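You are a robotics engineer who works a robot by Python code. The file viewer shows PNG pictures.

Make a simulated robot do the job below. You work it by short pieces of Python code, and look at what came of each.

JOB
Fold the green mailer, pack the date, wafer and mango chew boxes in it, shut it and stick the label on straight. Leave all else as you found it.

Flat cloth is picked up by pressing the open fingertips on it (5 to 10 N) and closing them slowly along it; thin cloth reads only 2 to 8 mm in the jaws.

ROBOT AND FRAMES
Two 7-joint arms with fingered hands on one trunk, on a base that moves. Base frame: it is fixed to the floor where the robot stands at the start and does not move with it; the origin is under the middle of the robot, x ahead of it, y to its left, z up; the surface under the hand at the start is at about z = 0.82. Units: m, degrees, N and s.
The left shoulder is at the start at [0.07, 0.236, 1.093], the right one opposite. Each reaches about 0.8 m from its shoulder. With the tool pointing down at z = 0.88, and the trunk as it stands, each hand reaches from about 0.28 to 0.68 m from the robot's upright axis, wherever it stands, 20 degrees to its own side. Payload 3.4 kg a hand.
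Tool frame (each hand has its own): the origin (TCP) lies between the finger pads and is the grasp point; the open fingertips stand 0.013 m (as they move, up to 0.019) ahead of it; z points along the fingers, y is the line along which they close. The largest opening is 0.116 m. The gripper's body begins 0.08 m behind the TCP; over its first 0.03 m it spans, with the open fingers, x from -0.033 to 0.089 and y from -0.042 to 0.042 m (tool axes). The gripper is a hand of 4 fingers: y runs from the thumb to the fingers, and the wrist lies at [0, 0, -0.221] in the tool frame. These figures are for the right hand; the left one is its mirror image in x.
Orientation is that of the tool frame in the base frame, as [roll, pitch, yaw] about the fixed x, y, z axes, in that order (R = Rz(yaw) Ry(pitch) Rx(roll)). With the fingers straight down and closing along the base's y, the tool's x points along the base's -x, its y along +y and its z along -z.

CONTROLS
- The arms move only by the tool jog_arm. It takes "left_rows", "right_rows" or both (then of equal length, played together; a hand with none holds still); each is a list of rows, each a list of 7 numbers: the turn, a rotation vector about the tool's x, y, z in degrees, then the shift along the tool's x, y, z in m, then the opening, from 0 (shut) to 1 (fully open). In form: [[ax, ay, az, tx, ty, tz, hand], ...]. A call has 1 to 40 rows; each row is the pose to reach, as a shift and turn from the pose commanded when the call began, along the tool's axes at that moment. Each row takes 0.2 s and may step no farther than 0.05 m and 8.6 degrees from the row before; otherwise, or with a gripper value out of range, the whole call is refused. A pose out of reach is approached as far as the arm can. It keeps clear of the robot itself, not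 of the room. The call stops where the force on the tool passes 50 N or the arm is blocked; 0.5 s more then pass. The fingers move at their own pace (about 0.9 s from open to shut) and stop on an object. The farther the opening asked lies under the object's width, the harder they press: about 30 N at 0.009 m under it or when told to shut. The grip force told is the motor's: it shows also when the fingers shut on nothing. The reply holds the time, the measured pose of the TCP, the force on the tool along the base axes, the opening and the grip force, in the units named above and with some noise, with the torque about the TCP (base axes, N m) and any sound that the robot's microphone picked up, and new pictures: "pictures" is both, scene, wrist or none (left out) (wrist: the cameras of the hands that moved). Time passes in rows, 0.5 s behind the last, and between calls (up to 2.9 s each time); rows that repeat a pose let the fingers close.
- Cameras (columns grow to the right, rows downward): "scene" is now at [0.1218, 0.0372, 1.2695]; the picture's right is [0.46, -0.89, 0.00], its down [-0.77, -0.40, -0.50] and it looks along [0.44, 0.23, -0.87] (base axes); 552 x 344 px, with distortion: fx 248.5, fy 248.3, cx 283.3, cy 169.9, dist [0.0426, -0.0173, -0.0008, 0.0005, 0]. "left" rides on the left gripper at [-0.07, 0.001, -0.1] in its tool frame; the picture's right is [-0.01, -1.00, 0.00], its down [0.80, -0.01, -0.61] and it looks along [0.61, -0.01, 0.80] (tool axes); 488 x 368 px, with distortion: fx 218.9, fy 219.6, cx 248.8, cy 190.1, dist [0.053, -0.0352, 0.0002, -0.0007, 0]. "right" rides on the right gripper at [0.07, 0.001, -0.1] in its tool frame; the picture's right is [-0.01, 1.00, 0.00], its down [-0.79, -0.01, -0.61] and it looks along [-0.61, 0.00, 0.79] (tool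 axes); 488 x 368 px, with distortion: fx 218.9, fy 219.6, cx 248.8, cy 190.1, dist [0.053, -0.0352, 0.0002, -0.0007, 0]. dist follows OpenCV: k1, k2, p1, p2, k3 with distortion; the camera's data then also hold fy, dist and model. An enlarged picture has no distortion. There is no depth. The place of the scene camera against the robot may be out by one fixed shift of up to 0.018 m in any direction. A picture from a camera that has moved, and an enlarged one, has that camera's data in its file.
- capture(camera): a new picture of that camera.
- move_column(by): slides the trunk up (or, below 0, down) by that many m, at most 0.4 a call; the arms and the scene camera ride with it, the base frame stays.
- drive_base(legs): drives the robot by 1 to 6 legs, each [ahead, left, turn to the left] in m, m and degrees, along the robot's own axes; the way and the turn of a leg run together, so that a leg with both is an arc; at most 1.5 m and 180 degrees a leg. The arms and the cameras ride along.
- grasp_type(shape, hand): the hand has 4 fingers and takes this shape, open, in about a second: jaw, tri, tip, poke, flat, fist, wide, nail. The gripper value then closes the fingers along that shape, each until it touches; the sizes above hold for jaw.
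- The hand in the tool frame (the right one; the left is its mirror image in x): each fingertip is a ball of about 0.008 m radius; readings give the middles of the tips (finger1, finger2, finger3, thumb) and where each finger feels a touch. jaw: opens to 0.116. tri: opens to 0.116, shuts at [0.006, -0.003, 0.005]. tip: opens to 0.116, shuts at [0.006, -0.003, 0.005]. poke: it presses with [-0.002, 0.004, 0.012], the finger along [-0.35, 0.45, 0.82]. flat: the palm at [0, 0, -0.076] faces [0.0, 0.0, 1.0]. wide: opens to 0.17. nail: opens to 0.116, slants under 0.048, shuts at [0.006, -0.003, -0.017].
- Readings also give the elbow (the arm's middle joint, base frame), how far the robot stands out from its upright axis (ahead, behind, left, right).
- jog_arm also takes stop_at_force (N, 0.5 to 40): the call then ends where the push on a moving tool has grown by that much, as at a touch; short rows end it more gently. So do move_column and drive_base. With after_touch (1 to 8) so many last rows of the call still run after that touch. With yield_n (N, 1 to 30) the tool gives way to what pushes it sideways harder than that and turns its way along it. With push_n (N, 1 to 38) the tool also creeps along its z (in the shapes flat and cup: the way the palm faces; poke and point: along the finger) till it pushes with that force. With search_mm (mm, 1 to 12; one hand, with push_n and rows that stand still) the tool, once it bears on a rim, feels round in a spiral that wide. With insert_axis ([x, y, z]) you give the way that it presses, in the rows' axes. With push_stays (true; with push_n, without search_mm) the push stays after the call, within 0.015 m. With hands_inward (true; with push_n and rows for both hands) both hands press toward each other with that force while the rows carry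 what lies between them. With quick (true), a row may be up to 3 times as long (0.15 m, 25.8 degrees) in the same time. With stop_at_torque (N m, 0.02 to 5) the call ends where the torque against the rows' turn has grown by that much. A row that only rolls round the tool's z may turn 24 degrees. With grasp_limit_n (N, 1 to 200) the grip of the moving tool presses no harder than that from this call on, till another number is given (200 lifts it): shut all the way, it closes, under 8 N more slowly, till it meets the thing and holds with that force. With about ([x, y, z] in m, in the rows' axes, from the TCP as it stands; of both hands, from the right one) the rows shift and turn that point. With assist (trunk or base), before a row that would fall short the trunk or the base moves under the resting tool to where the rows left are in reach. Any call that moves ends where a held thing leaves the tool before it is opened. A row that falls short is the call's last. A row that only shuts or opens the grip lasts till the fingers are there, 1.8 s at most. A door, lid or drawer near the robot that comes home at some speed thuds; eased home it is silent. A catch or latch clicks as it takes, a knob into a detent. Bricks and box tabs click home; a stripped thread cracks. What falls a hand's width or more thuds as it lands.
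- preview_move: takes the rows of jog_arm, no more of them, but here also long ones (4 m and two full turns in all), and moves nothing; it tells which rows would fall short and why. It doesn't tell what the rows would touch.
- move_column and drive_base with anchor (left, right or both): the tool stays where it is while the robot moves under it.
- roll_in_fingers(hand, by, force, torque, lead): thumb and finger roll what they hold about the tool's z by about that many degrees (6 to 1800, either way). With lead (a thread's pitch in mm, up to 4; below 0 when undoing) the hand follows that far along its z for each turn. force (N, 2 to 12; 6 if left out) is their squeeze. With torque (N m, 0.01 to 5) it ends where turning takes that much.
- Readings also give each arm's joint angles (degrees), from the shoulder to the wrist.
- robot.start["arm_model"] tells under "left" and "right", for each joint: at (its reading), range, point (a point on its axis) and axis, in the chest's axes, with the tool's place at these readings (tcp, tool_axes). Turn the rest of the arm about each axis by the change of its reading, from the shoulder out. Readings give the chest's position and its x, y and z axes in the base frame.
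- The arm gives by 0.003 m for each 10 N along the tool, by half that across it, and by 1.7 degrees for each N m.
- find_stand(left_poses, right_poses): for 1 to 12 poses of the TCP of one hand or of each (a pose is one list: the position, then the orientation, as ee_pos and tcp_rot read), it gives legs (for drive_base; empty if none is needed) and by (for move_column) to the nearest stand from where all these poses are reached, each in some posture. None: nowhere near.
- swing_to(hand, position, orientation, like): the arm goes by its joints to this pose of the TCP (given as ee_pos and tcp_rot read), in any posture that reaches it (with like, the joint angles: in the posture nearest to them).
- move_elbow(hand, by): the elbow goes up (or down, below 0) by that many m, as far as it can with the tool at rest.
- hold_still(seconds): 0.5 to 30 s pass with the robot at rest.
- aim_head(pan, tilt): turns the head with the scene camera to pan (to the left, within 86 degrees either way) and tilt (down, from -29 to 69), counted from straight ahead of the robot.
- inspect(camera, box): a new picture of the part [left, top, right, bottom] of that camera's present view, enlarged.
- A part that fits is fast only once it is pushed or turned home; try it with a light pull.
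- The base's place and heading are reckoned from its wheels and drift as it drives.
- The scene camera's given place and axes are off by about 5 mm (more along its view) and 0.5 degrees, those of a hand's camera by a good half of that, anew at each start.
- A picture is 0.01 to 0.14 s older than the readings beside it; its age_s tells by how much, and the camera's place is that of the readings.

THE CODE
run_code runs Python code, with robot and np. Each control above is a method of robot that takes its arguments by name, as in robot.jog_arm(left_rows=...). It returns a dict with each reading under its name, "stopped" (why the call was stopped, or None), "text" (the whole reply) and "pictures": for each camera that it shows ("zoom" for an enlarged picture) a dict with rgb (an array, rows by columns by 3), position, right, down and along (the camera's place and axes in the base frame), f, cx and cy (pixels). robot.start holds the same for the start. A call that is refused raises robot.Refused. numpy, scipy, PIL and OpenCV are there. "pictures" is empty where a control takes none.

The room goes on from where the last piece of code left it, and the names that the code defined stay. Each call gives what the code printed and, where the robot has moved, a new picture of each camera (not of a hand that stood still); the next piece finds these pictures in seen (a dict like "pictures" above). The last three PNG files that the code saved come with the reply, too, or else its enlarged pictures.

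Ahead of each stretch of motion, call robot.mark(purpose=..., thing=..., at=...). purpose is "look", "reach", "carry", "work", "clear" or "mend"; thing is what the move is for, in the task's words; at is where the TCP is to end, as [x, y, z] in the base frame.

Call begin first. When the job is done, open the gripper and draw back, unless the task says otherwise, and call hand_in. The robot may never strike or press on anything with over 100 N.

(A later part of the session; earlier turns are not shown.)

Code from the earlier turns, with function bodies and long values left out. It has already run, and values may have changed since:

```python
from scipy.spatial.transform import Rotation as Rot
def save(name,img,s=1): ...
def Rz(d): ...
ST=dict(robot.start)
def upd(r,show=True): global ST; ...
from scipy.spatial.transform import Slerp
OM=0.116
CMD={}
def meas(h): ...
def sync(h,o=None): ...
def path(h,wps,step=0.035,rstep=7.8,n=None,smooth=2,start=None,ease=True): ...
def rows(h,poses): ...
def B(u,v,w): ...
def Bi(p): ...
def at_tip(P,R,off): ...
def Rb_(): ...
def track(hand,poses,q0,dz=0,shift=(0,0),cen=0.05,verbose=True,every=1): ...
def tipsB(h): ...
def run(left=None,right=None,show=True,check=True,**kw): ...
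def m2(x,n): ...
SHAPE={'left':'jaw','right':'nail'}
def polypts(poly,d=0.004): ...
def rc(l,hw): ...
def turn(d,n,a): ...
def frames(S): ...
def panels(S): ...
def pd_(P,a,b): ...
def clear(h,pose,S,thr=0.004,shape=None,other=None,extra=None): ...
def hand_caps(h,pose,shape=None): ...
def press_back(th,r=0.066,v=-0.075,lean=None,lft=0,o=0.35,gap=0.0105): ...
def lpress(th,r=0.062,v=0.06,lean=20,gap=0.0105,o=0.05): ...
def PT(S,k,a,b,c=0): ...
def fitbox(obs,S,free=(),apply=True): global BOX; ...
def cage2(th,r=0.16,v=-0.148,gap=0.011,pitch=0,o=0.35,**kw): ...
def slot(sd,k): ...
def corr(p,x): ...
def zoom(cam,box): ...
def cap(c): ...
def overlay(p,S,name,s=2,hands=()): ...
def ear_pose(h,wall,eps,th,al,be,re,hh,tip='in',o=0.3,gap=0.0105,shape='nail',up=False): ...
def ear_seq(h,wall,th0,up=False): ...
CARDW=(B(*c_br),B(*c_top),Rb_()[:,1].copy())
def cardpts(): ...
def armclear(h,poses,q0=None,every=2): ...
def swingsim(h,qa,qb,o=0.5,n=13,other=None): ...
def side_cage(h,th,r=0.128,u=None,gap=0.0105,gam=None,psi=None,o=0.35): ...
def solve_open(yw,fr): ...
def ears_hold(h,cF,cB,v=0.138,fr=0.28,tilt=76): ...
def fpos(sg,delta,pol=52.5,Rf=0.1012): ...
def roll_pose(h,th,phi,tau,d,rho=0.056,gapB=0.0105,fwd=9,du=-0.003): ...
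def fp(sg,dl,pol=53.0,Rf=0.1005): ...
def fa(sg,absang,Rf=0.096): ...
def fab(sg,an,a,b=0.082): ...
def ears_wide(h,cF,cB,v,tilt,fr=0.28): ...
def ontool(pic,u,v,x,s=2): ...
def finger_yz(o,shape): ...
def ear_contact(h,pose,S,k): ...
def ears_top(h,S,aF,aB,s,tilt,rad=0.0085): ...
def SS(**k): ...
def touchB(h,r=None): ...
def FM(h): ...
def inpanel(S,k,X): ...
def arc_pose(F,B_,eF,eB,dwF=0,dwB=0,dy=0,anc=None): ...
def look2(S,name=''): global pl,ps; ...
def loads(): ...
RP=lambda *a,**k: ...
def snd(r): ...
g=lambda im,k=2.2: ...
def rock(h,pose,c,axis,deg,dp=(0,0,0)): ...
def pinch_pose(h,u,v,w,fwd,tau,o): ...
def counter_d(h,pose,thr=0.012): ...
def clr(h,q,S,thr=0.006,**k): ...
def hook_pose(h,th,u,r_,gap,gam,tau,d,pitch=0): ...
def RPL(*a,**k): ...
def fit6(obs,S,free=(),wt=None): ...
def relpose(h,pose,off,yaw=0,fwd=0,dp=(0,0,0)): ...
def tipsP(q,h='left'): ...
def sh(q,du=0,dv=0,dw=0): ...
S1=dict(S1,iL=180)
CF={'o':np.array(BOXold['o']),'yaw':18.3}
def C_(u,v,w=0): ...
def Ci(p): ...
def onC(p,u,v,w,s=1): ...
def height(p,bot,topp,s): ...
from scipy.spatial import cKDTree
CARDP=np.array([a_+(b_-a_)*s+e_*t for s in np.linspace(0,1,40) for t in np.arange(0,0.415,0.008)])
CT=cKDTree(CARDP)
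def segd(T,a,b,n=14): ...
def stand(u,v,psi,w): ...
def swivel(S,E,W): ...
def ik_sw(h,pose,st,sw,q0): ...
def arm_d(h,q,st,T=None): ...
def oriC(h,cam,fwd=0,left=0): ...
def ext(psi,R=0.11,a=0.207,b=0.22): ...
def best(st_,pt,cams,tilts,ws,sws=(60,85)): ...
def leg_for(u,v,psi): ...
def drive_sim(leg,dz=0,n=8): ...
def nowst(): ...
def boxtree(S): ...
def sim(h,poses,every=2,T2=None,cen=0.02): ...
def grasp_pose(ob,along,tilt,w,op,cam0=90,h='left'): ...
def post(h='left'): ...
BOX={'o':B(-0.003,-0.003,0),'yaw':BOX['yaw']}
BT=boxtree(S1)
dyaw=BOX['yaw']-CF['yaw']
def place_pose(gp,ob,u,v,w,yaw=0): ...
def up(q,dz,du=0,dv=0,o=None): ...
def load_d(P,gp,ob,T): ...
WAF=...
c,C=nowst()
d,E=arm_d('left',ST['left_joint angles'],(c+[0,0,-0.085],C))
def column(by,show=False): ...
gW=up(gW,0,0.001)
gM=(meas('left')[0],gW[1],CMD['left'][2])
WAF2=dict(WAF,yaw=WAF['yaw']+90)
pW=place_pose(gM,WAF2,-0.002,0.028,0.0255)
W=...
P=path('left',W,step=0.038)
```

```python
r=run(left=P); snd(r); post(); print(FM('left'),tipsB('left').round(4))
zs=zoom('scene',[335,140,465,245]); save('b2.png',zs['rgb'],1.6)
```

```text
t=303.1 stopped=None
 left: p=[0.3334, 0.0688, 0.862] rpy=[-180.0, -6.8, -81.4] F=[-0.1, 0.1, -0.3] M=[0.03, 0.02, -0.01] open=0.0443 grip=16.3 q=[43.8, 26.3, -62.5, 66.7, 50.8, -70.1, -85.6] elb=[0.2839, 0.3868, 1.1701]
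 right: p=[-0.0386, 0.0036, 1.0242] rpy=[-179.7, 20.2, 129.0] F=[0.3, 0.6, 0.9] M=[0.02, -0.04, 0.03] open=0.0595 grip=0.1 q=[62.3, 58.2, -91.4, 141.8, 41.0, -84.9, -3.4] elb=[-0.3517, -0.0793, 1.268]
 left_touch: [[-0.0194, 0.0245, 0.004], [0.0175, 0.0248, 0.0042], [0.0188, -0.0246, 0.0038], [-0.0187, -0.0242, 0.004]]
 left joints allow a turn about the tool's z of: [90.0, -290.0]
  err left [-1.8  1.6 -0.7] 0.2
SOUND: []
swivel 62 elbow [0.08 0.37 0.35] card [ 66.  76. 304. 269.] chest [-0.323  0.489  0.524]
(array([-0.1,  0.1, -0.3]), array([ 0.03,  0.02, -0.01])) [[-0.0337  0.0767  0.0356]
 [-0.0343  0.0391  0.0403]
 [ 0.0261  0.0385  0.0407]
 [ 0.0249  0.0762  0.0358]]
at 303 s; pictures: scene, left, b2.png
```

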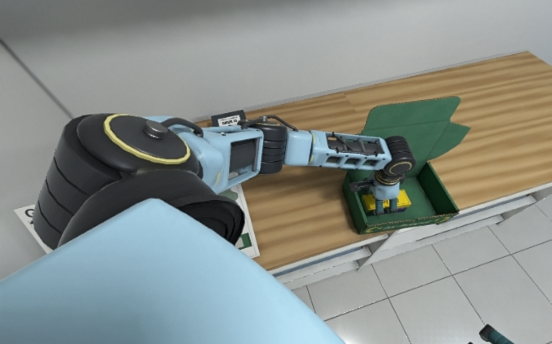

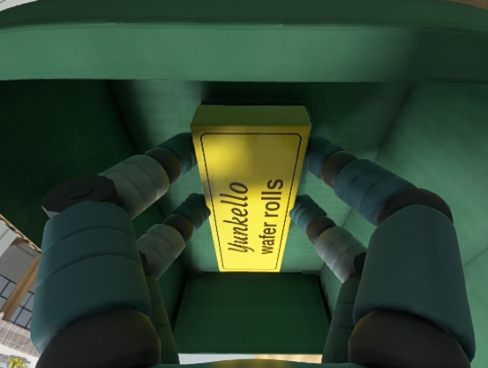

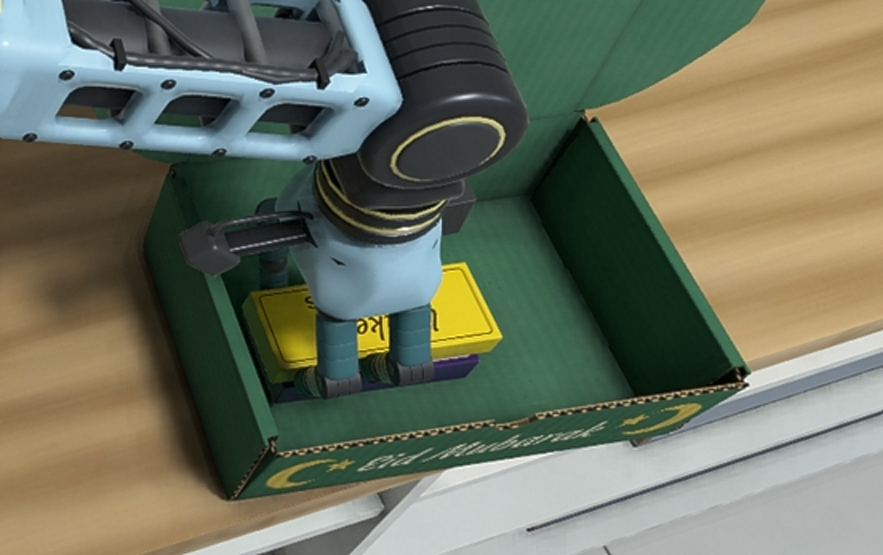

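```python
MAN=dict(c=np.array([0.258,0.594]),yaw=17.5,L=0.093,W=0.0555,H=0.0135)
gMn=grasp_pose(MAN,0.0,0,0.0085,0.074); hM=up(gMn,0.13,0.012,0.0)
oD=up(CMD['left'],-0.0012,o=0.064/0.17)
W=[up(oD,0.08),up(oD,0.13,-0.003,0.07),(C_(0.05,0.24,0.21),oriC('left',88,left=-6),0.42),(C_(0.16,0.31,0.238),oriC('left',95,left=-3),0.435),(C_(0.275,0.40,0.22),oriC('left',102)),(C_(0.29,0.52,0.185),gMn[1]),hM]
P=[oD,oD]+path('left',W,step=0.042,start=oD); Pf=P+path('left',[up(gMn,0.04),gMn],start=P[-1],step=0.03)
print(len(P),robot.preview_move(left_rows=rows('left',Pf))['text'][:160]); _=sim('left',Pf,T2=BT,every=2)
```

```text
22 every row is in reach
left fingertips at the last pose, as now bent (base frame): [[0.347, 0.652, 0.832], [0.369, 0.621, 0.831], [0.418, 0.656, 0.831], [0.395, 
0 [0.027 0.051 0.042] [44, 26, -63, 65, 51, -69, -86] e 0 sw 63 card [69, 79, 306, 271] lid [197, 52, 42, 15]
2 [0.027 0.051 0.062] [46, 28, -63, 69, 52, -72, -84] e 0 sw 63 card [68, 78, 308, 273] lid [201, 53, 43, 23]
4 [0.026 0.07  0.135] [49, 37, -62, 87, 57, -81, -78] e 0 sw 66 card [67, 77, 305, 262] lid [224, 67, 57, 33]
6 [0.028 0.14  0.178] [47, 52, -62, 109, 62, -84, -69] e 0 sw 73 card [84, 93, 258, 204] lid [284, 113, 103, 45]
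8 [0.045 0.217 0.203] [44, 70, -61, 126, 66, -81, -61] e 0 sw 82 card [129, 128, 207, 143] lid [366, 167, 157, 56]
10 [0.098 0.271 0.222] [42, 88, -58, 131, 76, -74, -66] e 0 sw 94 card [186, 157, 173, 89] lid [436, 200, 190, 81]
12 [0.166 0.315 0.237] [41, 102, -58, 126, 87, -68, -78] e 0 sw 105 card [229, 168, 161, 66] lid [460, 238, 228, 124]
14 [0.231 0.366 0.227] [39, 109, -64, 118, 94, -62, -90] e 0 sw 114 card [249, 160, 150, 46] lid [461, 278, 268, 173]
16 [0.278 0.426 0.213] [39, 114, -72, 110, 100, -56, -101] e 0 sw 122 card [260, 163, 153, 56] lid [461, 320, 310, 235]
18 [0.288 0.505 0.189] [41, 121, -85, 108, 104, -47, -111] e 0 sw 132 card [271, 151, 141, 71] lid [461, 371, 361, 307]
20 [0.275 0.577 0.153] [43, 123, -100, 107, 107, -36, -121] e 0 sw 142 card [273, 116, 106, 77] lid [461, 413, 403, 373]
22 [0.268 0.594 0.132] [44, 121, -106, 105, 108, -32, -123] e 0 sw 146 card [268, 97, 87, 72] lid [461, 420, 410, 389]
24 [0.261 0.594 0.079] [42, 112, -111, 99, 109, -23, -122] e 0 sw 153 card [245, 66, 56, 56] lid [461, 404, 394, 388]
26 [0.258 0.594 0.025] [38, 100, -115, 91, 118, -15, -127] e 0 sw 163 card [211, 47, 48, 48] lid [459, 395, 385, 385]
27 [0.258 0.594 0.013] [36, 97, -115, 89, 123, -14, -130] e 0 sw 165 card [202, 45, 51, 51] lid [457, 394, 384, 384]
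at 303 s; pictures: scene
```

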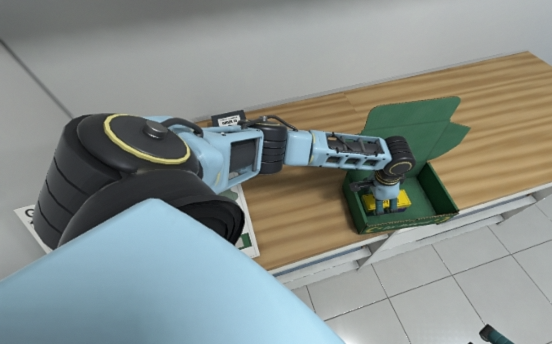

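```python
robot.mark(purpose='reach',thing='mango chew box',at=[float(x) for x in gMn[0]])
r=run(left=P); snd(r); post()
pl=cap('left'); save('b1.png',pl['rgb'],2); zs=zoom('scene',[335,140,465,245]); save('b2.png',zs['rgb'],1.6)
```

```text
t=308.6 stopped=None
 left: p=[0.3938, 0.6577, 0.9666] rpy=[179.8, 0.4, -54.3] F=[-0.1, -1.4, -0.4] M=[-0.01, 0.03, -0.02] open=0.0713 grip=0.0 q=[36.8, 123.2, -100.2, 106.9, 112.4, -31.1, -125.4] elb=[0.2279, 0.6848, 1.4431]
 right: p=[-0.036, 0.0044, 1.0238] rpy=[-179.7, 20.2, 129.0] F=[1.2, -0.1, -0.7] M=[0.01, 0.01, 0.0] open=0.0595 grip=0.0 q=[62.2, 58.1, -91.5, 141.3, 40.9, -84.6, -3.6] elb=[-0.3508, -0.0809, 1.27]
 left joints allow a turn about the tool's z of: [50.0, -330.0]
  err left [-1.5 -0.8  3.1] 0.5
SOUND: []
swivel 149 elbow [0.12 0.67 0.62] card [277. 107.  97.  69.] chest [-0.323  0.492  0.526]
at 309 s; pictures: scene, left, b1.png, b2.png
```

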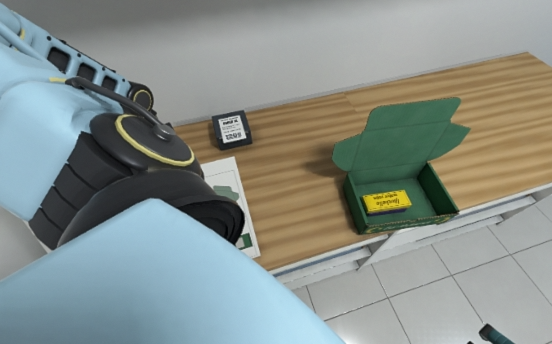

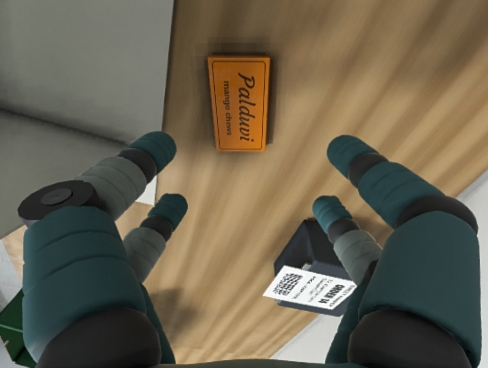

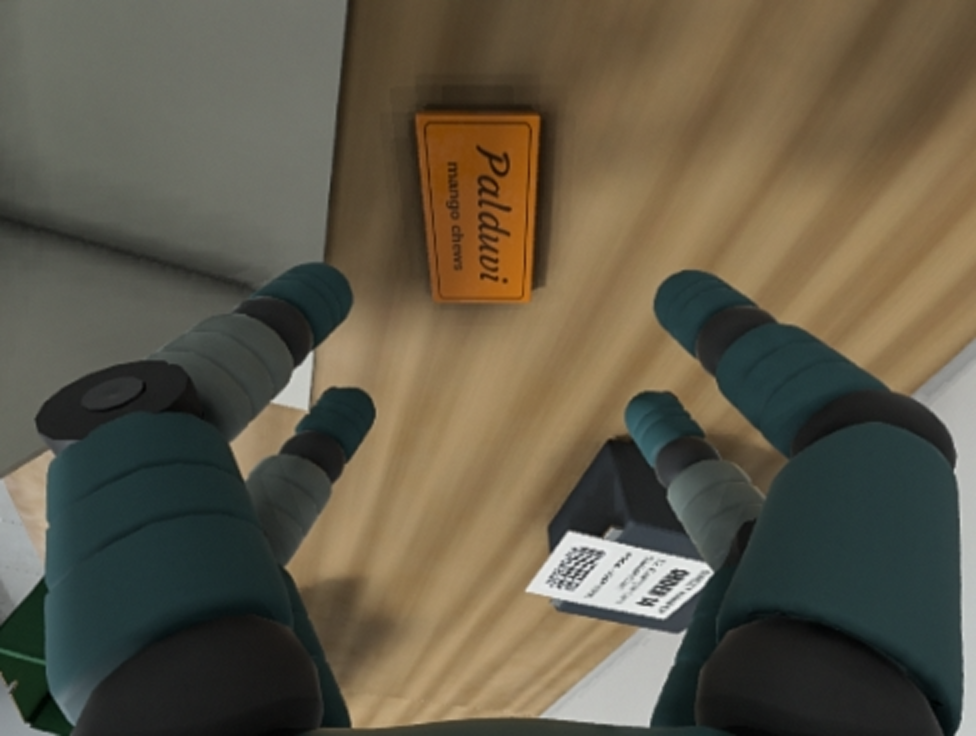

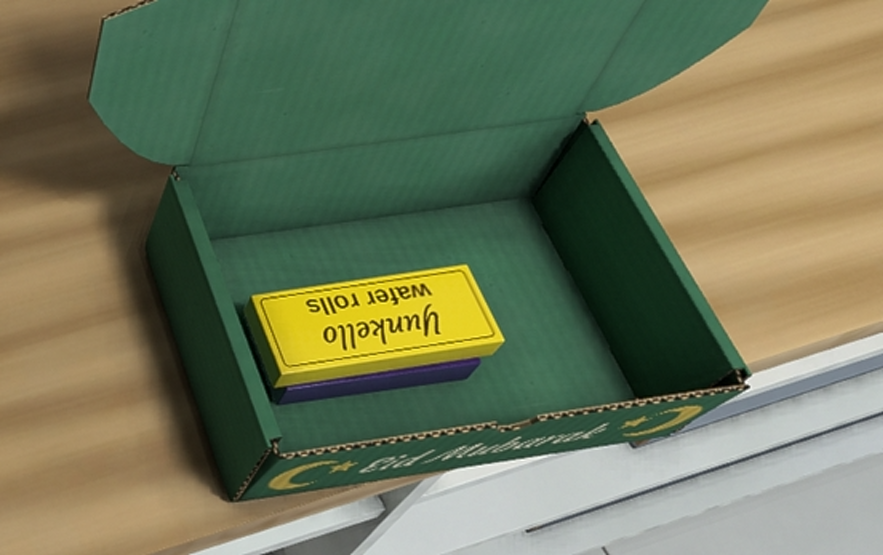

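```python
s=2
D=np.array([onC(pl,*uv,0.0135,s) for uv in [(416,113),(541,115),(529,302),(434,302)]]); print(D.round(4),D.mean(0).round(4))
e=(D[0]+D[1]-D[2]-D[3])/2
MAN=dict(c=D.mean(0)[:2],yaw=float(np.degrees(np.arctan2(e[1],e[0]))-90),L=float(np.linalg.norm(e)),W=float(np.linalg.norm(D[1]-D[0])),H=0.0135); print(MAN)
gMn=grasp_pose(MAN,0.0,0,0.0075,0.072)
P=path('left',[up(gMn,0.045,0.002),gMn],step=0.026); P+=[(gMn[0],gMn[1],0.042/0.17)]; _=sim('left',P,every=3)
assert abs(MAN['yaw']-17)<4 and abs(MAN['W']-0.055)<0.004
r=run(left=P); post(); print(ST['left_fingertips'],[None if t is None else Ci(B(*t)).round(4).tolist() for t in touchB('left')])
```

```text
[[0.2186 0.627  0.0135]
 [0.272  0.6437 0.0135]
 [0.2991 0.5563 0.0135]
 [0.2469 0.5391 0.0135]] [0.2592 0.5915 0.0135]
{'c': array([0.2592, 0.5915]), 'yaw': 17.55557333035314, 'L': 0.09190495428947831, 'W': 0.05592008211739523, 'H': 0.0135}
0 [0.269 0.594 0.134] [38, 121, -102, 105, 111, -30, -124] e 0 sw 149 card [272, 99, 89, 72] 
3 [0.262 0.592 0.067] [37, 108, -108, 98, 111, -21, -122] e 0 sw 157 card [239, 62, 53, 53] 
6 [0.259 0.592 0.012] [33, 97, -111, 88, 122, -14, -128] e 0 sw 164 card [201, 45, 52, 52] 
7 [0.259 0.592 0.012] [31, 97, -110, 88, 122, -14, -129] e 0 sw 165 card [201, 45, 52, 52] 
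t=311.2 stopped=None
 left: p=[0.3857, 0.6525, 0.834] rpy=[180.0, 0.3, -54.4] F=[0.4, 0.0, 0.4] M=[0.02, -0.03, 0.0] open=0.0495 grip=16.1 q=[38.0, 97.8, -115.6, 89.4, 118.3, -14.4, -125.9] elb=[0.2924, 0.6575, 1.3469]
 right: p=[-0.0358, 0.0043, 1.0238] rpy=[-179.7, 20.2, 129.0] F=[0.7, 0.9, -0.2] M=[0.0, 0.01, 0.01] open=0.0595 grip=0.0 q=[62.2, 58.1, -91.5, 141.3, 40.9, -84.6, -3.6] elb=[-0.3508, -0.0809, 1.27]
 left_touch: [[-0.0192, 0.0279, 0.0047], [0.0178, 0.027, 0.004], [0.0187, -0.0276, 0.0037], [-0.0194, -0.0275, 0.0045]]
 left joints allow a turn about the tool's z of: [50.0, -330.0]
  err left [-0.1 -0.3  1.5] 0.4
swivel 163 elbow [0.17 0.63 0.53] card [203.  44.  49.  49.] chest [-0.323  0.492  0.526]
[[-0.0195, 0.0328, 0.0042], [0.0185, 0.0327, 0.0039], [0.0189, -0.0331, 0.0039], [-0.0188, -0.0326, 0.0034]] [[0.2266, 0.6014, 0.0094], [0.2385, 0.5663, 0.0099], [0.2909, 0.5817, 0.0102], [0.2794, 0.618, 0.0096]]
at 311 s; pictures: scene, left
```

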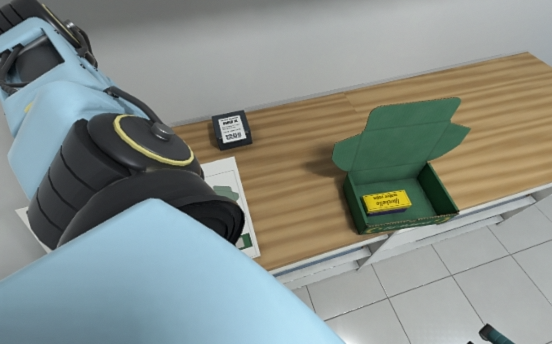

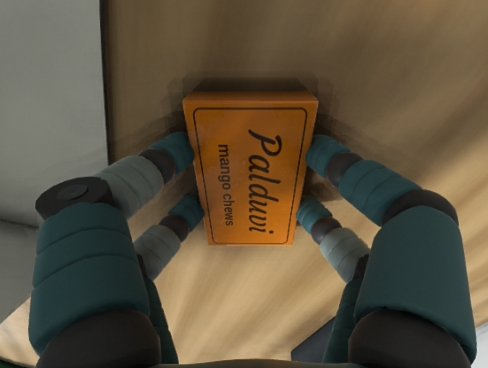

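```python
gM=(meas('left')[0],gMn[1],CMD['left'][2])
pM=place_pose(gM,MAN,-0.002,0.030,0.0425)
W=[up(CMD['left'],0.05,0.004),up(CMD['left'],0.13,0.016,-0.01),(C_(0.29,0.50,0.19),gMn[1]),(C_(0.275,0.39,0.22),oriC('left',102)),(C_(0.155,0.305,0.24),oriC('left',92)),(C_(0.04,0.235,0.21),pM[1]),up(pM,0.105,-0.002,0.06),up(pM,0.06),pM]
P=path('left',W,step=0.038); print(len(P),robot.preview_move(left_rows=rows('left',P))['text'][:120]); o_=sim('left',P,T2=BT,every=4)
print('load-lid',min(load_d(P,gM,MAN,BT)),'load-card',min(load_d(P,gM,MAN,CT)))
assert min(arm_d('left',q[0],nowst())[0].min() for q in o_)>0.03
robot.mark(purpose='carry',thing='mango chew box',at=[float(x) for x in pM[0]])
r=run(left=P); snd(r); post(); print(FM('left'),tipsB('left').round(4))
zs=zoom('scene',[335,140,465,245]); save('b2.png',zs['rgb'],1.6)
```

```text
26 every row is in reach
left fingertips at the last pose, as now bent (base frame): [[0.302, 0.054, 0.874], [0.308, 0.017,
0 [0.261 0.592 0.03 ] [36, 101, -112, 91, 116, -16, -125] e 0 sw 161 card [214, 50, 50, 50] lid [462, 394, 384, 384]
4 [0.28  0.553 0.159] [38, 121, -93, 107, 107, -37, -117] e 0 sw 141 card [273, 124, 114, 80] lid [464, 396, 386, 350]
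8 [0.279 0.418 0.212] [38, 112, -70, 109, 99, -57, -100] e 0 sw 121 card [256, 163, 153, 57] lid [464, 314, 304, 228]
12 [0.179 0.322 0.236] [38, 100, -56, 123, 87, -72, -81] e 0 sw 104 card [226, 169, 163, 70] lid [461, 235, 225, 130]
16 [0.057 0.245 0.214] [42, 71, -57, 126, 71, -88, -68] e 0 sw 82 card [134, 135, 209, 129] lid [376, 173, 163, 66]
20 [0.025 0.114 0.171] [58, 43, -73, 95, 67, -87, -72] e 0 sw 76 card [100, 110, 303, 241] lid [252, 95, 85, 44]
24 [0.023 0.025 0.074] [59, 17, -78, 50, 66, -73, -88] e 0 sw 74 card [139, 149, 363, 313] lid [195, 53, 43, 26]
25 [0.023 0.025 0.056] [58, 15, -78, 45, 66, -71, -90] e 0 sw 74 card [143, 153, 360, 312] lid [194, 53, 43, 22]
load-lid 41 load-card 59
t=316.9 stopped=None
 left: p=[0.3373, 0.0381, 0.8772] rpy=[179.8, 0.2, -81.5] F=[0.9, 0.4, 2.3] M=[0.04, 0.02, -0.01] open=0.0495 grip=15.5 q=[52.2, 13.4, -62.2, 46.1, 52.2, -76.2, -92.4] elb=[0.2603, 0.319, 1.1905]
 right: p=[-0.0381, 0.0035, 1.0236] rpy=[-179.8, 20.2, 129.0] F=[0.4, 0.7, 0.0] M=[0.0, -0.03, -0.02] open=0.0595 grip=0.0 q=[62.2, 58.2, -91.6, 141.7, 40.7, -84.8, -3.4] elb=[-0.353, -0.0809, 1.2639]
 left_touch: [[-0.0194, 0.0281, 0.0032], [0.0173, 0.0288, 0.004], [0.0188, -0.0267, 0.0042], [-0.0192, -0.0266, 0.0033]]
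 left joints allow a turn about the tool's z of: [80.0, -280.0]
  err left [-2.2 -3.1  0.7] 0.3
SOUND: []
swivel 59 elbow [0.03 0.31 0.37] card [136. 146. 365. 315.] chest [-0.325  0.488  0.526]
(array([0.9, 0.3, 2.3]), array([ 0.04,  0.01, -0.01])) [[-0.0377  0.0467  0.0532]
 [-0.0377  0.0087  0.0533]
 [ 0.0274  0.0078  0.0528]
 [ 0.0277  0.0459  0.0538]]
at 317 s; pictures: scene, left, b2.png
```

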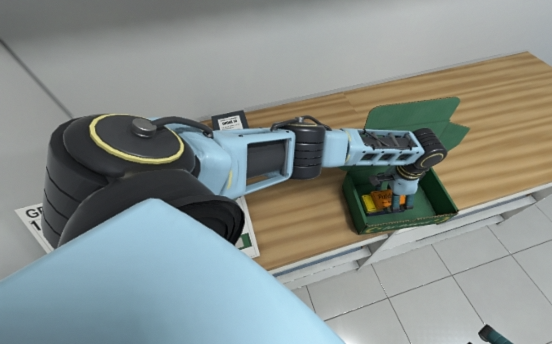

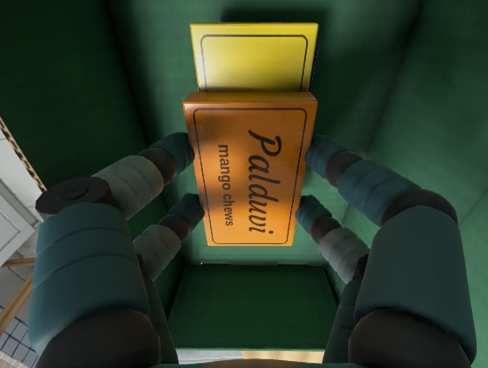

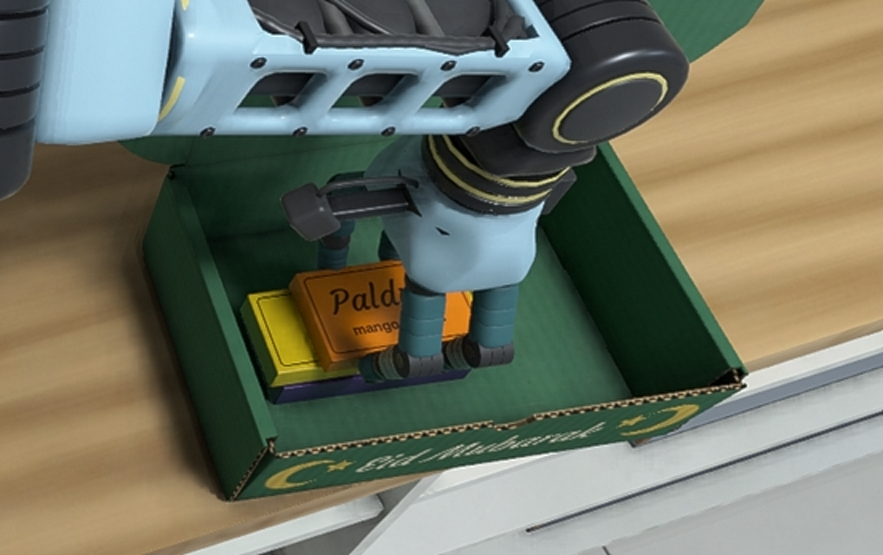

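```python
oD=up(CMD['left'],0.0,o=0.068/0.17)
qU=(C_(-0.035,0.135,0.25),oriC('left',55,left=-6),0.06/0.17)
P=[oD,oD]+path('left',[up(oD,0.07),up(oD,0.13,-0.01,0.03),qU],step=0.04,start=oD); o_=sim('left',P,T2=BT,every=3)
robot.mark(purpose='clear',thing='mango chew box',at=[float(x) for x in qU[0]])
r=run(left=P); snd(r); post()
a=Ci(B(-0.45,0,0)); STB=(a[0],a[1],dyaw); leg=leg_for(*STB); print(np.round(STB,3),leg); drive_sim(leg,0,6)
zs=zoom('scene',[335,90,485,245]); save('b2.png',zs['rgb'],1.6)
```

```text
0 [0.023 0.025 0.056] [52, 14, -63, 46, 53, -76, -92] e 0 sw 60 card [132, 142, 360, 312] lid [188, 53, 43, 22]
3 [0.023 0.025 0.114] [55, 21, -64, 60, 56, -83, -87] e 0 sw 63 card [123, 133, 369, 317] lid [193, 57, 47, 28]
6 [-0.     0.077  0.204] [63, 37, -72, 92, 68, -90, -77] e 0 sw 73 card [119, 129, 350, 286] lid [235, 123, 118, 62]
9 [-0.035  0.135  0.25 ] [71, 48, -79, 115, 73, -88, -80] e 0 sw 81 card [146, 156, 328, 256] lid [285, 194, 189, 108]
t=320.7 stopped=None
 left: p=[0.2488, 0.1247, 1.0712] rpy=[-176.4, -4.8, -107.0] F=[0.6, 0.0, -0.3] M=[0.01, 0.02, 0.04] open=0.0594 grip=0.1 q=[52.2, 41.8, -57.7, 115.4, 62.7, -101.0, -84.3] elb=[0.336, 0.4297, 1.2261]
 right: p=[-0.0376, 0.0036, 1.0236] rpy=[-179.7, 20.2, 129.0] F=[-0.6, 0.6, 0.4] M=[0.0, -0.01, -0.02] open=0.0595 grip=0.0 q=[62.2, 58.2, -91.6, 141.6, 40.7, -84.7, -3.4] elb=[-0.353, -0.0809, 1.2639]
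 left joints allow a turn about the tool's z of: [90.0, -260.0]
  err left [-1.1 -2.3  1.2] 0.2
SOUND: []
swivel 64 elbow [0.14 0.4  0.4 ] card [ 85.  95. 332. 260.] chest [-0.325  0.488  0.526]
[-0.423  0.071 -9.681] [0.2029787786107655, -0.40647754657106044, 59.71874932792739]
0.0 axis [-0.325  0.494] front -0.078 card 0.084 elbow [0.14 0.4  0.4 ] L [-0.04  0.14  0.25] R [-0.35  0.11  0.21]
0.2 axis [-0.38   0.422] front -0.127 card 0.092 elbow [0.09 0.42 0.4 ] L [-0.03  0.13  0.25] R [-0.33  0.04  0.21]
0.4 axis [-0.418  0.339] front -0.164 card 0.117 elbow [0.04 0.44 0.4 ] L [-0.01  0.13  0.25] R [-0.29 -0.02  0.21]
0.6 axis [-0.439  0.251] front -0.19 card 0.152 elbow [-0.01  0.44  0.4 ] L [0.   0.13 0.25] R [-0.24 -0.07  0.21]
0.8 axis [-0.44  0.16] front -0.202 card 0.193 elbow [-0.06  0.44  0.4 ] L [0.01 0.13 0.25] R [-0.18 -0.11  0.21]
1.0 axis [-0.423  0.071] front -0.201 card 0.234 elbow [-0.11  0.42  0.4 ] L [0.03 0.14 0.25] R [-0.11 -0.14  0.21]
at 321 s; pictures: scene, left, b2.png
```

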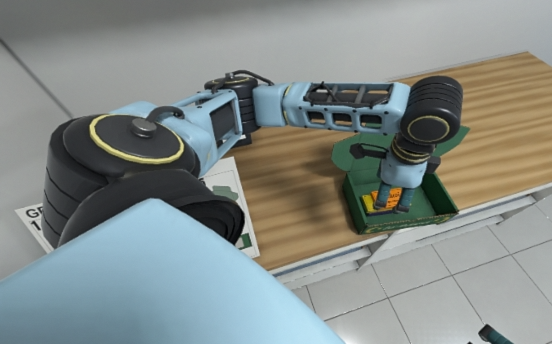

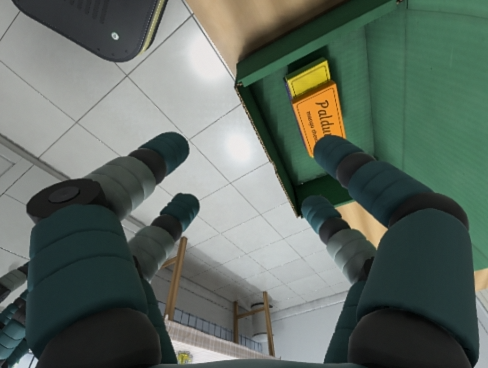

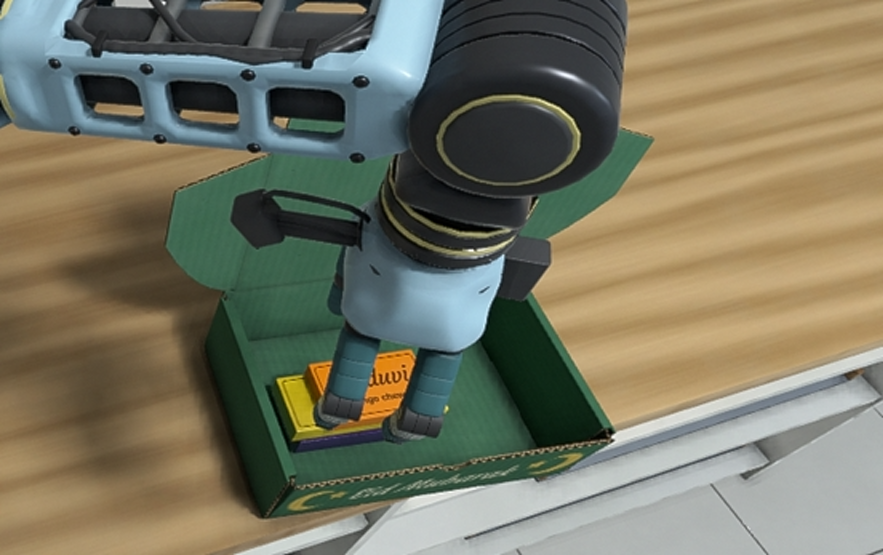

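```python
robot.mark(purpose='reach',thing="green mailer: the lid's wings",at=[float(x) for x in B(0.09,0.16,0.215)])
r=upd(robot.drive_base(legs=[leg]),False); print(r['stopped'],r.get('cut short'),ST['robot x, y, heading'],Bi(ST['chest position'])); sync('left'); sync('right')
r=upd(robot.aim_head(pan=0,tilt=55),False); ps=cap('scene'); overlay(ps,S1,'b1.png')
zs=zoom('scene',[180,80,390,250]); overlay(zs,S1,'b2.png')
```

```text
None leg 1 [-0.0914, -0.0541, 8.6] [-0.441   0.0023  0.5255]
at 326 s; pictures: scene, right, left, b1.png, b2.png
```

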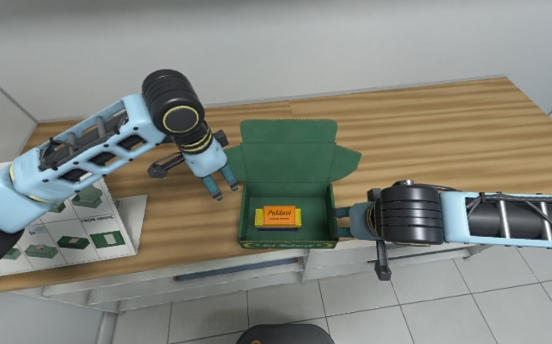

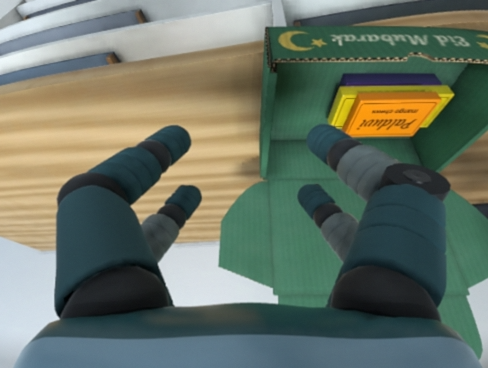

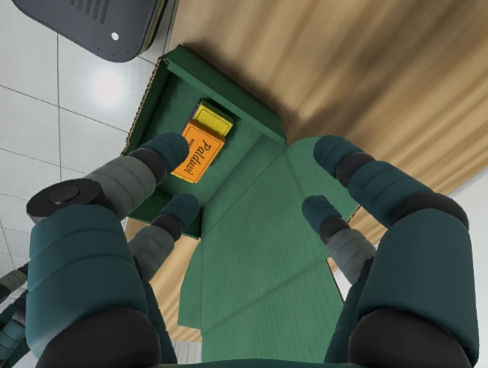

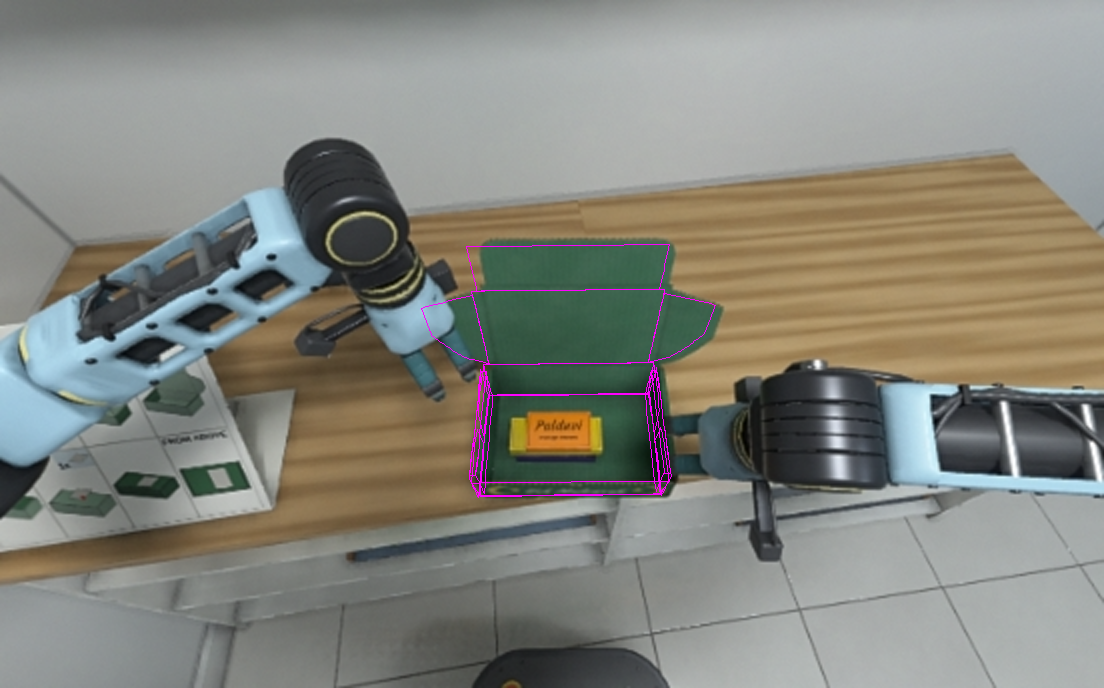

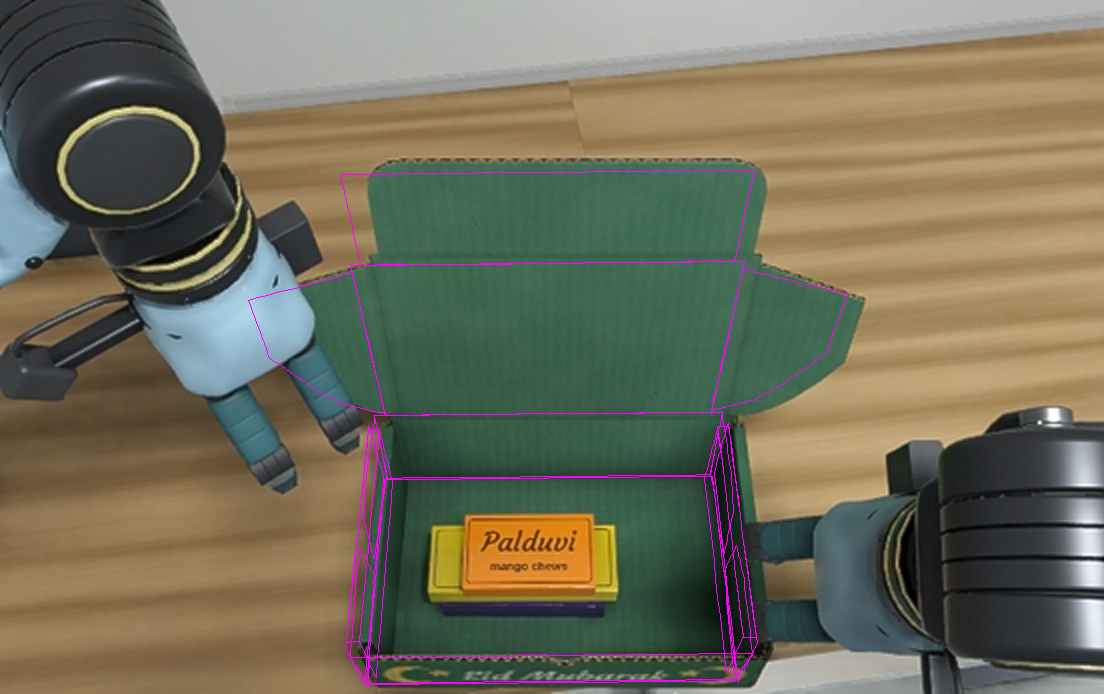

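```python
zr=zoom('right',[200,10,488,330]); zl=zoom('left',[100,30,400,368]); save('b1.png',g(zr['rgb']),2); save('b2.png',g(zl['rgb']),2)
```

```text
at 326 s; pictures: b1.png, b2.png
```

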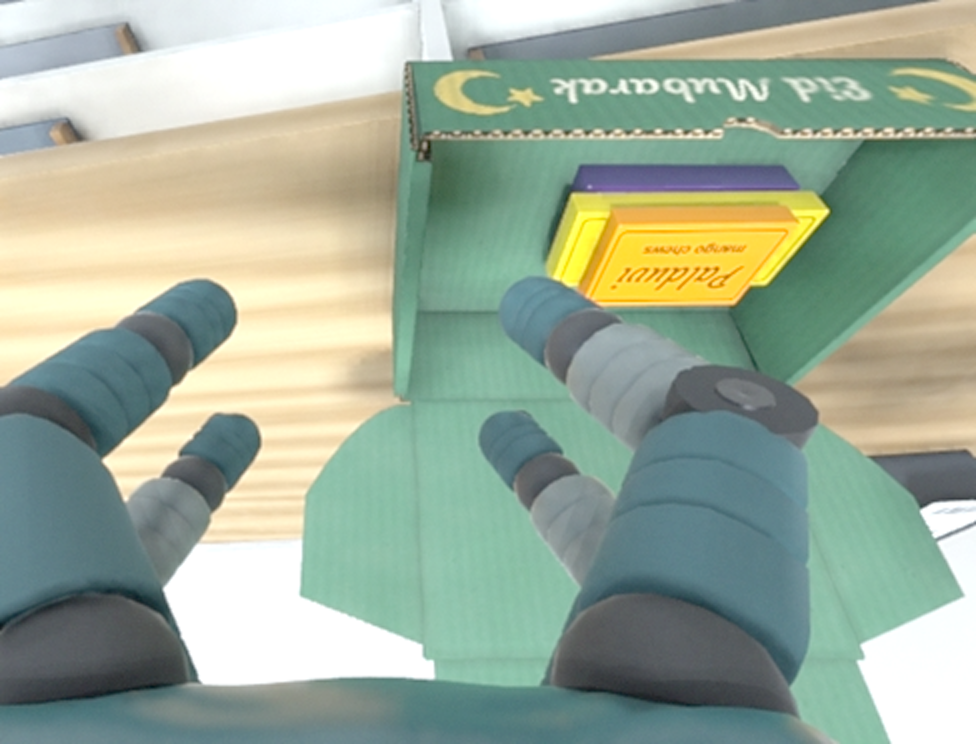

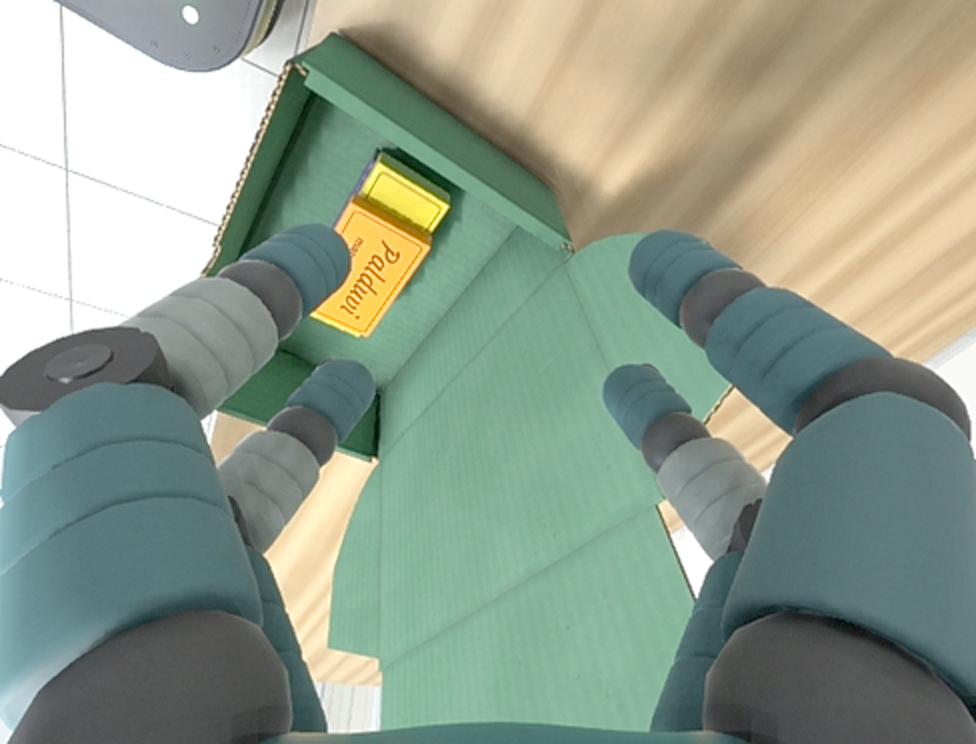

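```python
obs=[(zr,('F',0,-0.128,-0.0015),408,62,2),(zr,('F',0.077,-0.127,0),418,137,2),(zr,('F',0.077,0,0),750,130,2),(zr,('base',0.0795,-0.1205,0.0015),418,312,2),(zr,('base',0.0795,0.1205,0.0015),731,312,2),(zr,('lid',0,-0.119,0.0015),412,402,2),
(zr,('wR',0.069,0.130,0),301,595,2),(zr,('wR',0,0.154,0),423,643,2),(zr,('lid',0.161,-0.119,0),424,659,2),(zr,('lid',0.161,0.119,0),863,658,2),(zr,('wL',0.069,0.130,0),962,596,2),
(zl,('oL',0,-0.082,-0.0015),334,33,2),(zl,('F',0.077,0.127,0),291,62,2),(zl,('lid',0,0.119,0.0015),567,262,2),(zl,('lid',0.161,0.119,0),660,503,2),(zl,('wR',0.069,0.130,0),329,647,2),(zl,('lid',0.161,-0.119,0),381,670,2),
(zs,('wR',0.069,0.130,0),864,298,2),(zs,('lid',0.161,-0.119,0),760,256,2),(zs,('lid',0.161,0.119,0),371,256,2),(zs,('F',0.077,0.127,0),362,657,2),(zs,('F',0.077,-0.127,0),770,654,2),(zs,('base',0.0795,0.1205,0.0015),408,479,2),(zs,('base',0.0795,-0.1205,0.0015),719,476,2),(zs,('tuck',0.073,0,0),567,160,2)]
Bprev=dict(BOX)
for nm,pp in (('right',zr),('left',zl),('scene',zs)): print(nm,end=' '); fitbox([o for o in obs if o[0] is pp],S1,free=('B','lid'),apply=False)
S1=fitbox(obs,S1,free=('F','B','lid','wL','wR','tuck'))
def drift(Bprev):
    global CF,CARDW,CARDP,CT
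    Q=Rz(BOX['yaw']-Bprev['yaw']); f=lambda p:BOX['o']+Q@(p-Bprev['o'])
    CF={'o':f(CF['o']),'yaw':CF['yaw']+BOX['yaw']-Bprev['yaw']}; CARDW=(f(CARDW[0]),f(CARDW[1]),Q@CARDW[2])
    a_,b_,e_=CARDW; CARDP=np.array([a_+(b_-a_)*s+e_*t for s in np.linspace(0,1,40) for t in np.arange(0,0.415,0.008)]); CT=cKDTree(CARDP)
drift(Bprev); BT=boxtree(S1)
```

```text
right shift [-0.0043 -0.0076  0.1741] {'B': np.float64(79.8), 'lid': np.float64(5.3)} res [ 0.1  0.2  1.  -0.1  0.3  0.8 -5.5 -0.7 -0.5 -2.6  0.3  0.3  0.9  2.2  0.6  0.6  0.4 -0.5  0.5 -0.5 -0.2  0.4]
left shift [-0.0026 -0.0093 -1.819 ] {'B': np.float64(80.3), 'lid': np.float64(4.5)} res [ 0.3 -0.7 -0.1  0.3 -1.7  2.1  1.5 -1.8  2.1  1.3 -2.5  0.1]
scene shift [-0.0005 -0.0102 -0.562 ] {'B': np.float64(91.1), 'lid': np.float64(-9.7)} res [ 0.2 -1.5  1.   0.9 -0.6  1.3  1.2 -0.5 -1.1  0.8  0.4 -0.6 -1.4  0.7  0.1 -0.9]
shift [-0.0014 -0.0083 -0.6168] {'F': np.float64(84.4), 'B': np.float64(80.5), 'lid': np.float64(5.4), 'wL': np.float64(4.1), 'wR': np.float64(5.7), 'tuck': np.float64(-2.1)} res [ 0.5  1.5  1.7  0.3 -0.8  3.5 -6.7 -0.1 -3.5 -0.3 -1.1  0.5 -1.7  0.9 -1.2  0.6 -1.3 -0.4 -2.3  0.   0.1  0.5 -1.2 -1.1 -2.9 -0.5 -1.1 -0.2  0.9 -5.1  0.2
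  0.7 -1.1 -0.3 -0.9  0.6 -0.5  0.3 -2.   0.6 -0.5  0.8 -2.6  2.2 -0.8 -0.1 -2.5  1.2 -1.5  0. ]
{'o': array([0.3461, 0.0036, 0.82  ]), 'yaw': 8.001944130711323}
at 326 s; pictures: none, as the robot has not moved
```

```python
def OO(h,gap): return float(gap/(0.17 if SHAPE[h]=='wide' else OM))
def wing_pose(h,S,gap,eps=0,back=0,diag=19,ac=0.040,depth=0.014):
    o,d,e,n,_=frames(S)['wL' if h=='left' else 'wR']; t=np.radians(diag); z0=-(np.cos(t)*e+np.sin(t)*d); cam=np.cos(t)*d-np.sin(t)*e
    z=z0*np.cos(np.radians(eps))+n*np.sin(np.radians(eps)); x=cam*(1 if h=='right' else -1); R=Rb_()@np.array([x,np.cross(z,x),z]).T
    c=o+ac*d+(0.154-0.348*ac-depth/np.cos(np.radians(19)))*e-z*back
    return (at_tip(B(*c),R,[0,0,0.004]),R,OO(h,gap))
def SW(w,B_=None,lid=None,k=0): 
    return dict(S1,wL=w,wR=w,B=S1['B'] if B_ is None else B_,lid=S1['lid'] if lid is None else lid)
WS=[(SW(5),0,5),(SW(30),3,26),(SW(55),6,50),(SW(80),10,73),(SW(104),14,95),(SW(110,84,12),16,100),(SW(110,88,30),18,100),(SW(110,88,44),20,100),(SW(110,88,57),22,100)]
for S,eps,wa in WS:
    qL=wing_pose('left',S,0.0,eps); qR=wing_pose('right',S,0.0,eps); Sa=dict(S,wL=wa,wR=wa)
    print(S['wL'],S['lid'],Bi(qL[0]).round(3),'wrist',Bi(qL[0]-0.221*qL[1][:,2]).round(2),' '.join(t for t in clear('left',(qL[0],qL[1],0.02),Sa,thr=0.012,other=hand_caps('right',qR)).split() if '/wL' not in t))
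WL=[wing_pose('left',S,0.0,eps) for S,eps,_ in WS]; WR=[wing_pose('right',S,0.0,eps) for S,eps,_ in WS]
preL=wing_pose('left',SW(5),0.05,0,0.04); preR=wing_pose('right',SW(5),0.05,0,0.04)
aL=path('left',[(B(0.03,0.185,0.27),Slerp([0,1],Rot.from_matrix([CMD['left'][1],preL[1]]))(0.7).as_matrix(),preL[2]),preL],step=0.03)
aR=path('right',[(B(0.0,-0.195,0.265),Slerp([0,1],Rot.from_matrix([CMD['right'][1],preR[1]]))(0.75).as_matrix(),preR[2]),preR],step=0.03)
for h,a,Wp in (('left',aL,WL),('right',aR,WR)):
    P=a+path(h,Wp,start=a[-1],step=0.04,rstep=8.4); print(h,len(a),len(P),[clear(h,q,S1,thr=0.012) for q in a[::2]]); print(robot.preview_move(**{h+'_rows':rows(h,P[:40])})['text'][:200].split('\n')[0]); o_=track(h,P,ST[h+'_joint angles'],every=5)
```

```text
5 5.421981145943998 [0.099 0.16  0.207] wrist [0.11 0.23 0.42] 
30 5.421981145943998 [0.083 0.155 0.208] wrist [0.07 0.22 0.42] 
55 5.421981145943998 [0.069 0.143 0.209] wrist [0.04 0.2  0.42] 
80 5.421981145943998 [0.063 0.127 0.21 ] wrist [0.01 0.18 0.42] 
104 5.421981145943998 [0.063 0.11  0.209] wrist [-0.    0.14  0.42] 
110 12 [0.037 0.106 0.203] wrist [-0.07  0.14  0.39] f2tip/lid:8.5
110 30 [-0.011  0.106  0.174] wrist [-0.18  0.15  0.31] f2tip/lid:8.7
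110 44 [-0.032  0.106  0.148] wrist [-0.23  0.15  0.23] f2tip/lid:8.8
110 57 [-0.044  0.106  0.121] wrist [-0.26  0.16  0.16] thdist/oL:6.2
left 7 28 ['', '', '', '']
every row is in reach
0 [ 64.  48. -70. 114.  71. -91. -87.] err 0 0 elbow [-0.19  0.43  0.45] wrist [-0.02  0.17  0.47]
5 [  73.   42.  -76.   82.   93.  -80. -137.] err 0 0 elbow [-0.16  0.41  0.47] wrist [0.1  0.24 0.46]
10 [  67.   42.  -77.   85.   86.  -73. -114.] err 0 0 elbow [-0.17  0.4   0.45] wrist [0.08 0.22 0.42]
15 [ 65.  45. -77. 100.  71. -69. -58.] err 0 0 elbow [-0.18  0.41  0.44] wrist [0.02 0.19 0.42]
20 [ 59.  44. -80. 115.  44. -71.  -2.] err 0 0 elbow [-0.19  0.41  0.42] wrist [-0.05  0.14  0.4 ]
25 [ 22.  49. -86. 119. -49. -61.  33.] err 0 0 elbow [-0.3   0.43  0.34] wrist [-0.23  0.15  0.23]
right 13 35 ['', '', '', '', '', '', '']
every row is in reach
0 [ 63.  60. -91. 141.  43. -82.  -9.] err 0 0 elbow [-0.22 -0.45  0.45] wrist [-0.16 -0.15  0.42]
5 [ 67.  70. -80. 130.  72. -68. -71.] err 0 0 elbow [-0.25 -0.48  0.48] wrist [-0.08 -0.23  0.45]
10 [  70.   54.  -76.   96.   92.  -77. -126.] err 0 0 elbow [-0.19 -0.43  0.47] wrist [ 0.06 -0.25  0.46]
15 [  67.   42.  -76.   81.   90.  -75. -131.] err 0 0 elbow [-0.16 -0.39  0.45] wrist [ 0.1  -0.23  0.42]
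20 [ 65.  48. -77.  98.  77. -70. -77.] err 0 0 elbow [-0.18 -0.41  0.45] wrist [ 0.04 -0.2   0.42]
25 [ 62.  45. -77. 106.  60. -72. -22.] err 0 0 elbow [-0.17 -0.4   0.43] wrist [ 0.   -0.15  0.42]
30 [ 35.  54. -85. 130. -13. -65.  20.] err 0 0 elbow [-0.26 -0.43  0.38] wrist [-0.18 -0.15  0.31]
at 326 s; pictures: scene
```

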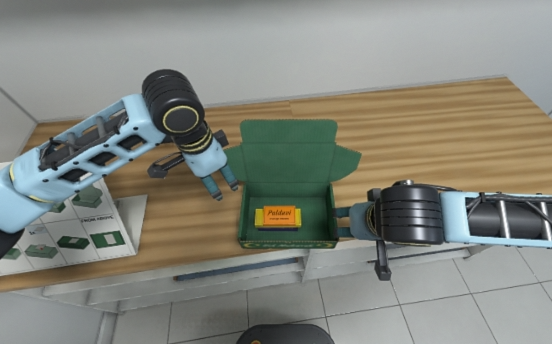

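```python
n=len(aR); aL=path('left',[(B(0.03,0.185,0.27),Slerp([0,1],Rot.from_matrix([CMD['left'][1],preL[1]]))(0.7).as_matrix(),preL[2]),preL],n=n)
robot.mark(purpose='reach',thing="green mailer: the lid's wings",at=[float(x) for x in WL[0][0]])
r=run(left=aL,right=aR)
pl=cap('left'); pr=cap('right'); overlay(pl,S1,'b1.png'); overlay(pr,S1,'b2.png')
```

```text
t=328.7 stopped=None
 left: p=[0.4221, 0.1873, 1.0655] rpy=[175.7, -18.6, -75.5] F=[0.2, -0.5, -0.3] M=[0.0, 0.04, -0.02] open=0.0498 grip=0.0 q=[58.1, 34.3, -52.9, 77.7, 77.7, -91.7, -141.0] elb=[0.1322, 0.3576, 1.2347]
 right: p=[0.4719, -0.1557, 1.0663] rpy=[175.7, 18.8, -88.5] F=[0.1, -0.6, -0.1] M=[-0.04, 0.0, 0.02] open=0.0507 grip=0.0 q=[75.8, 44.0, -81.4, 78.8, 97.5, -77.8, -141.7] elb=[0.2477, -0.412, 1.2997]
 left joints allow a turn about the tool's z of: [30.0, -330.0]
 right joints allow a turn about the tool's z of: [320.0, -30.0]
  err left [ 0.1 -1.8  0.8] 0.1
  err right [ 1.7 -2.   1.6] 0.2
at 329 s; pictures: scene, right, left, b1.png, b2.png
```

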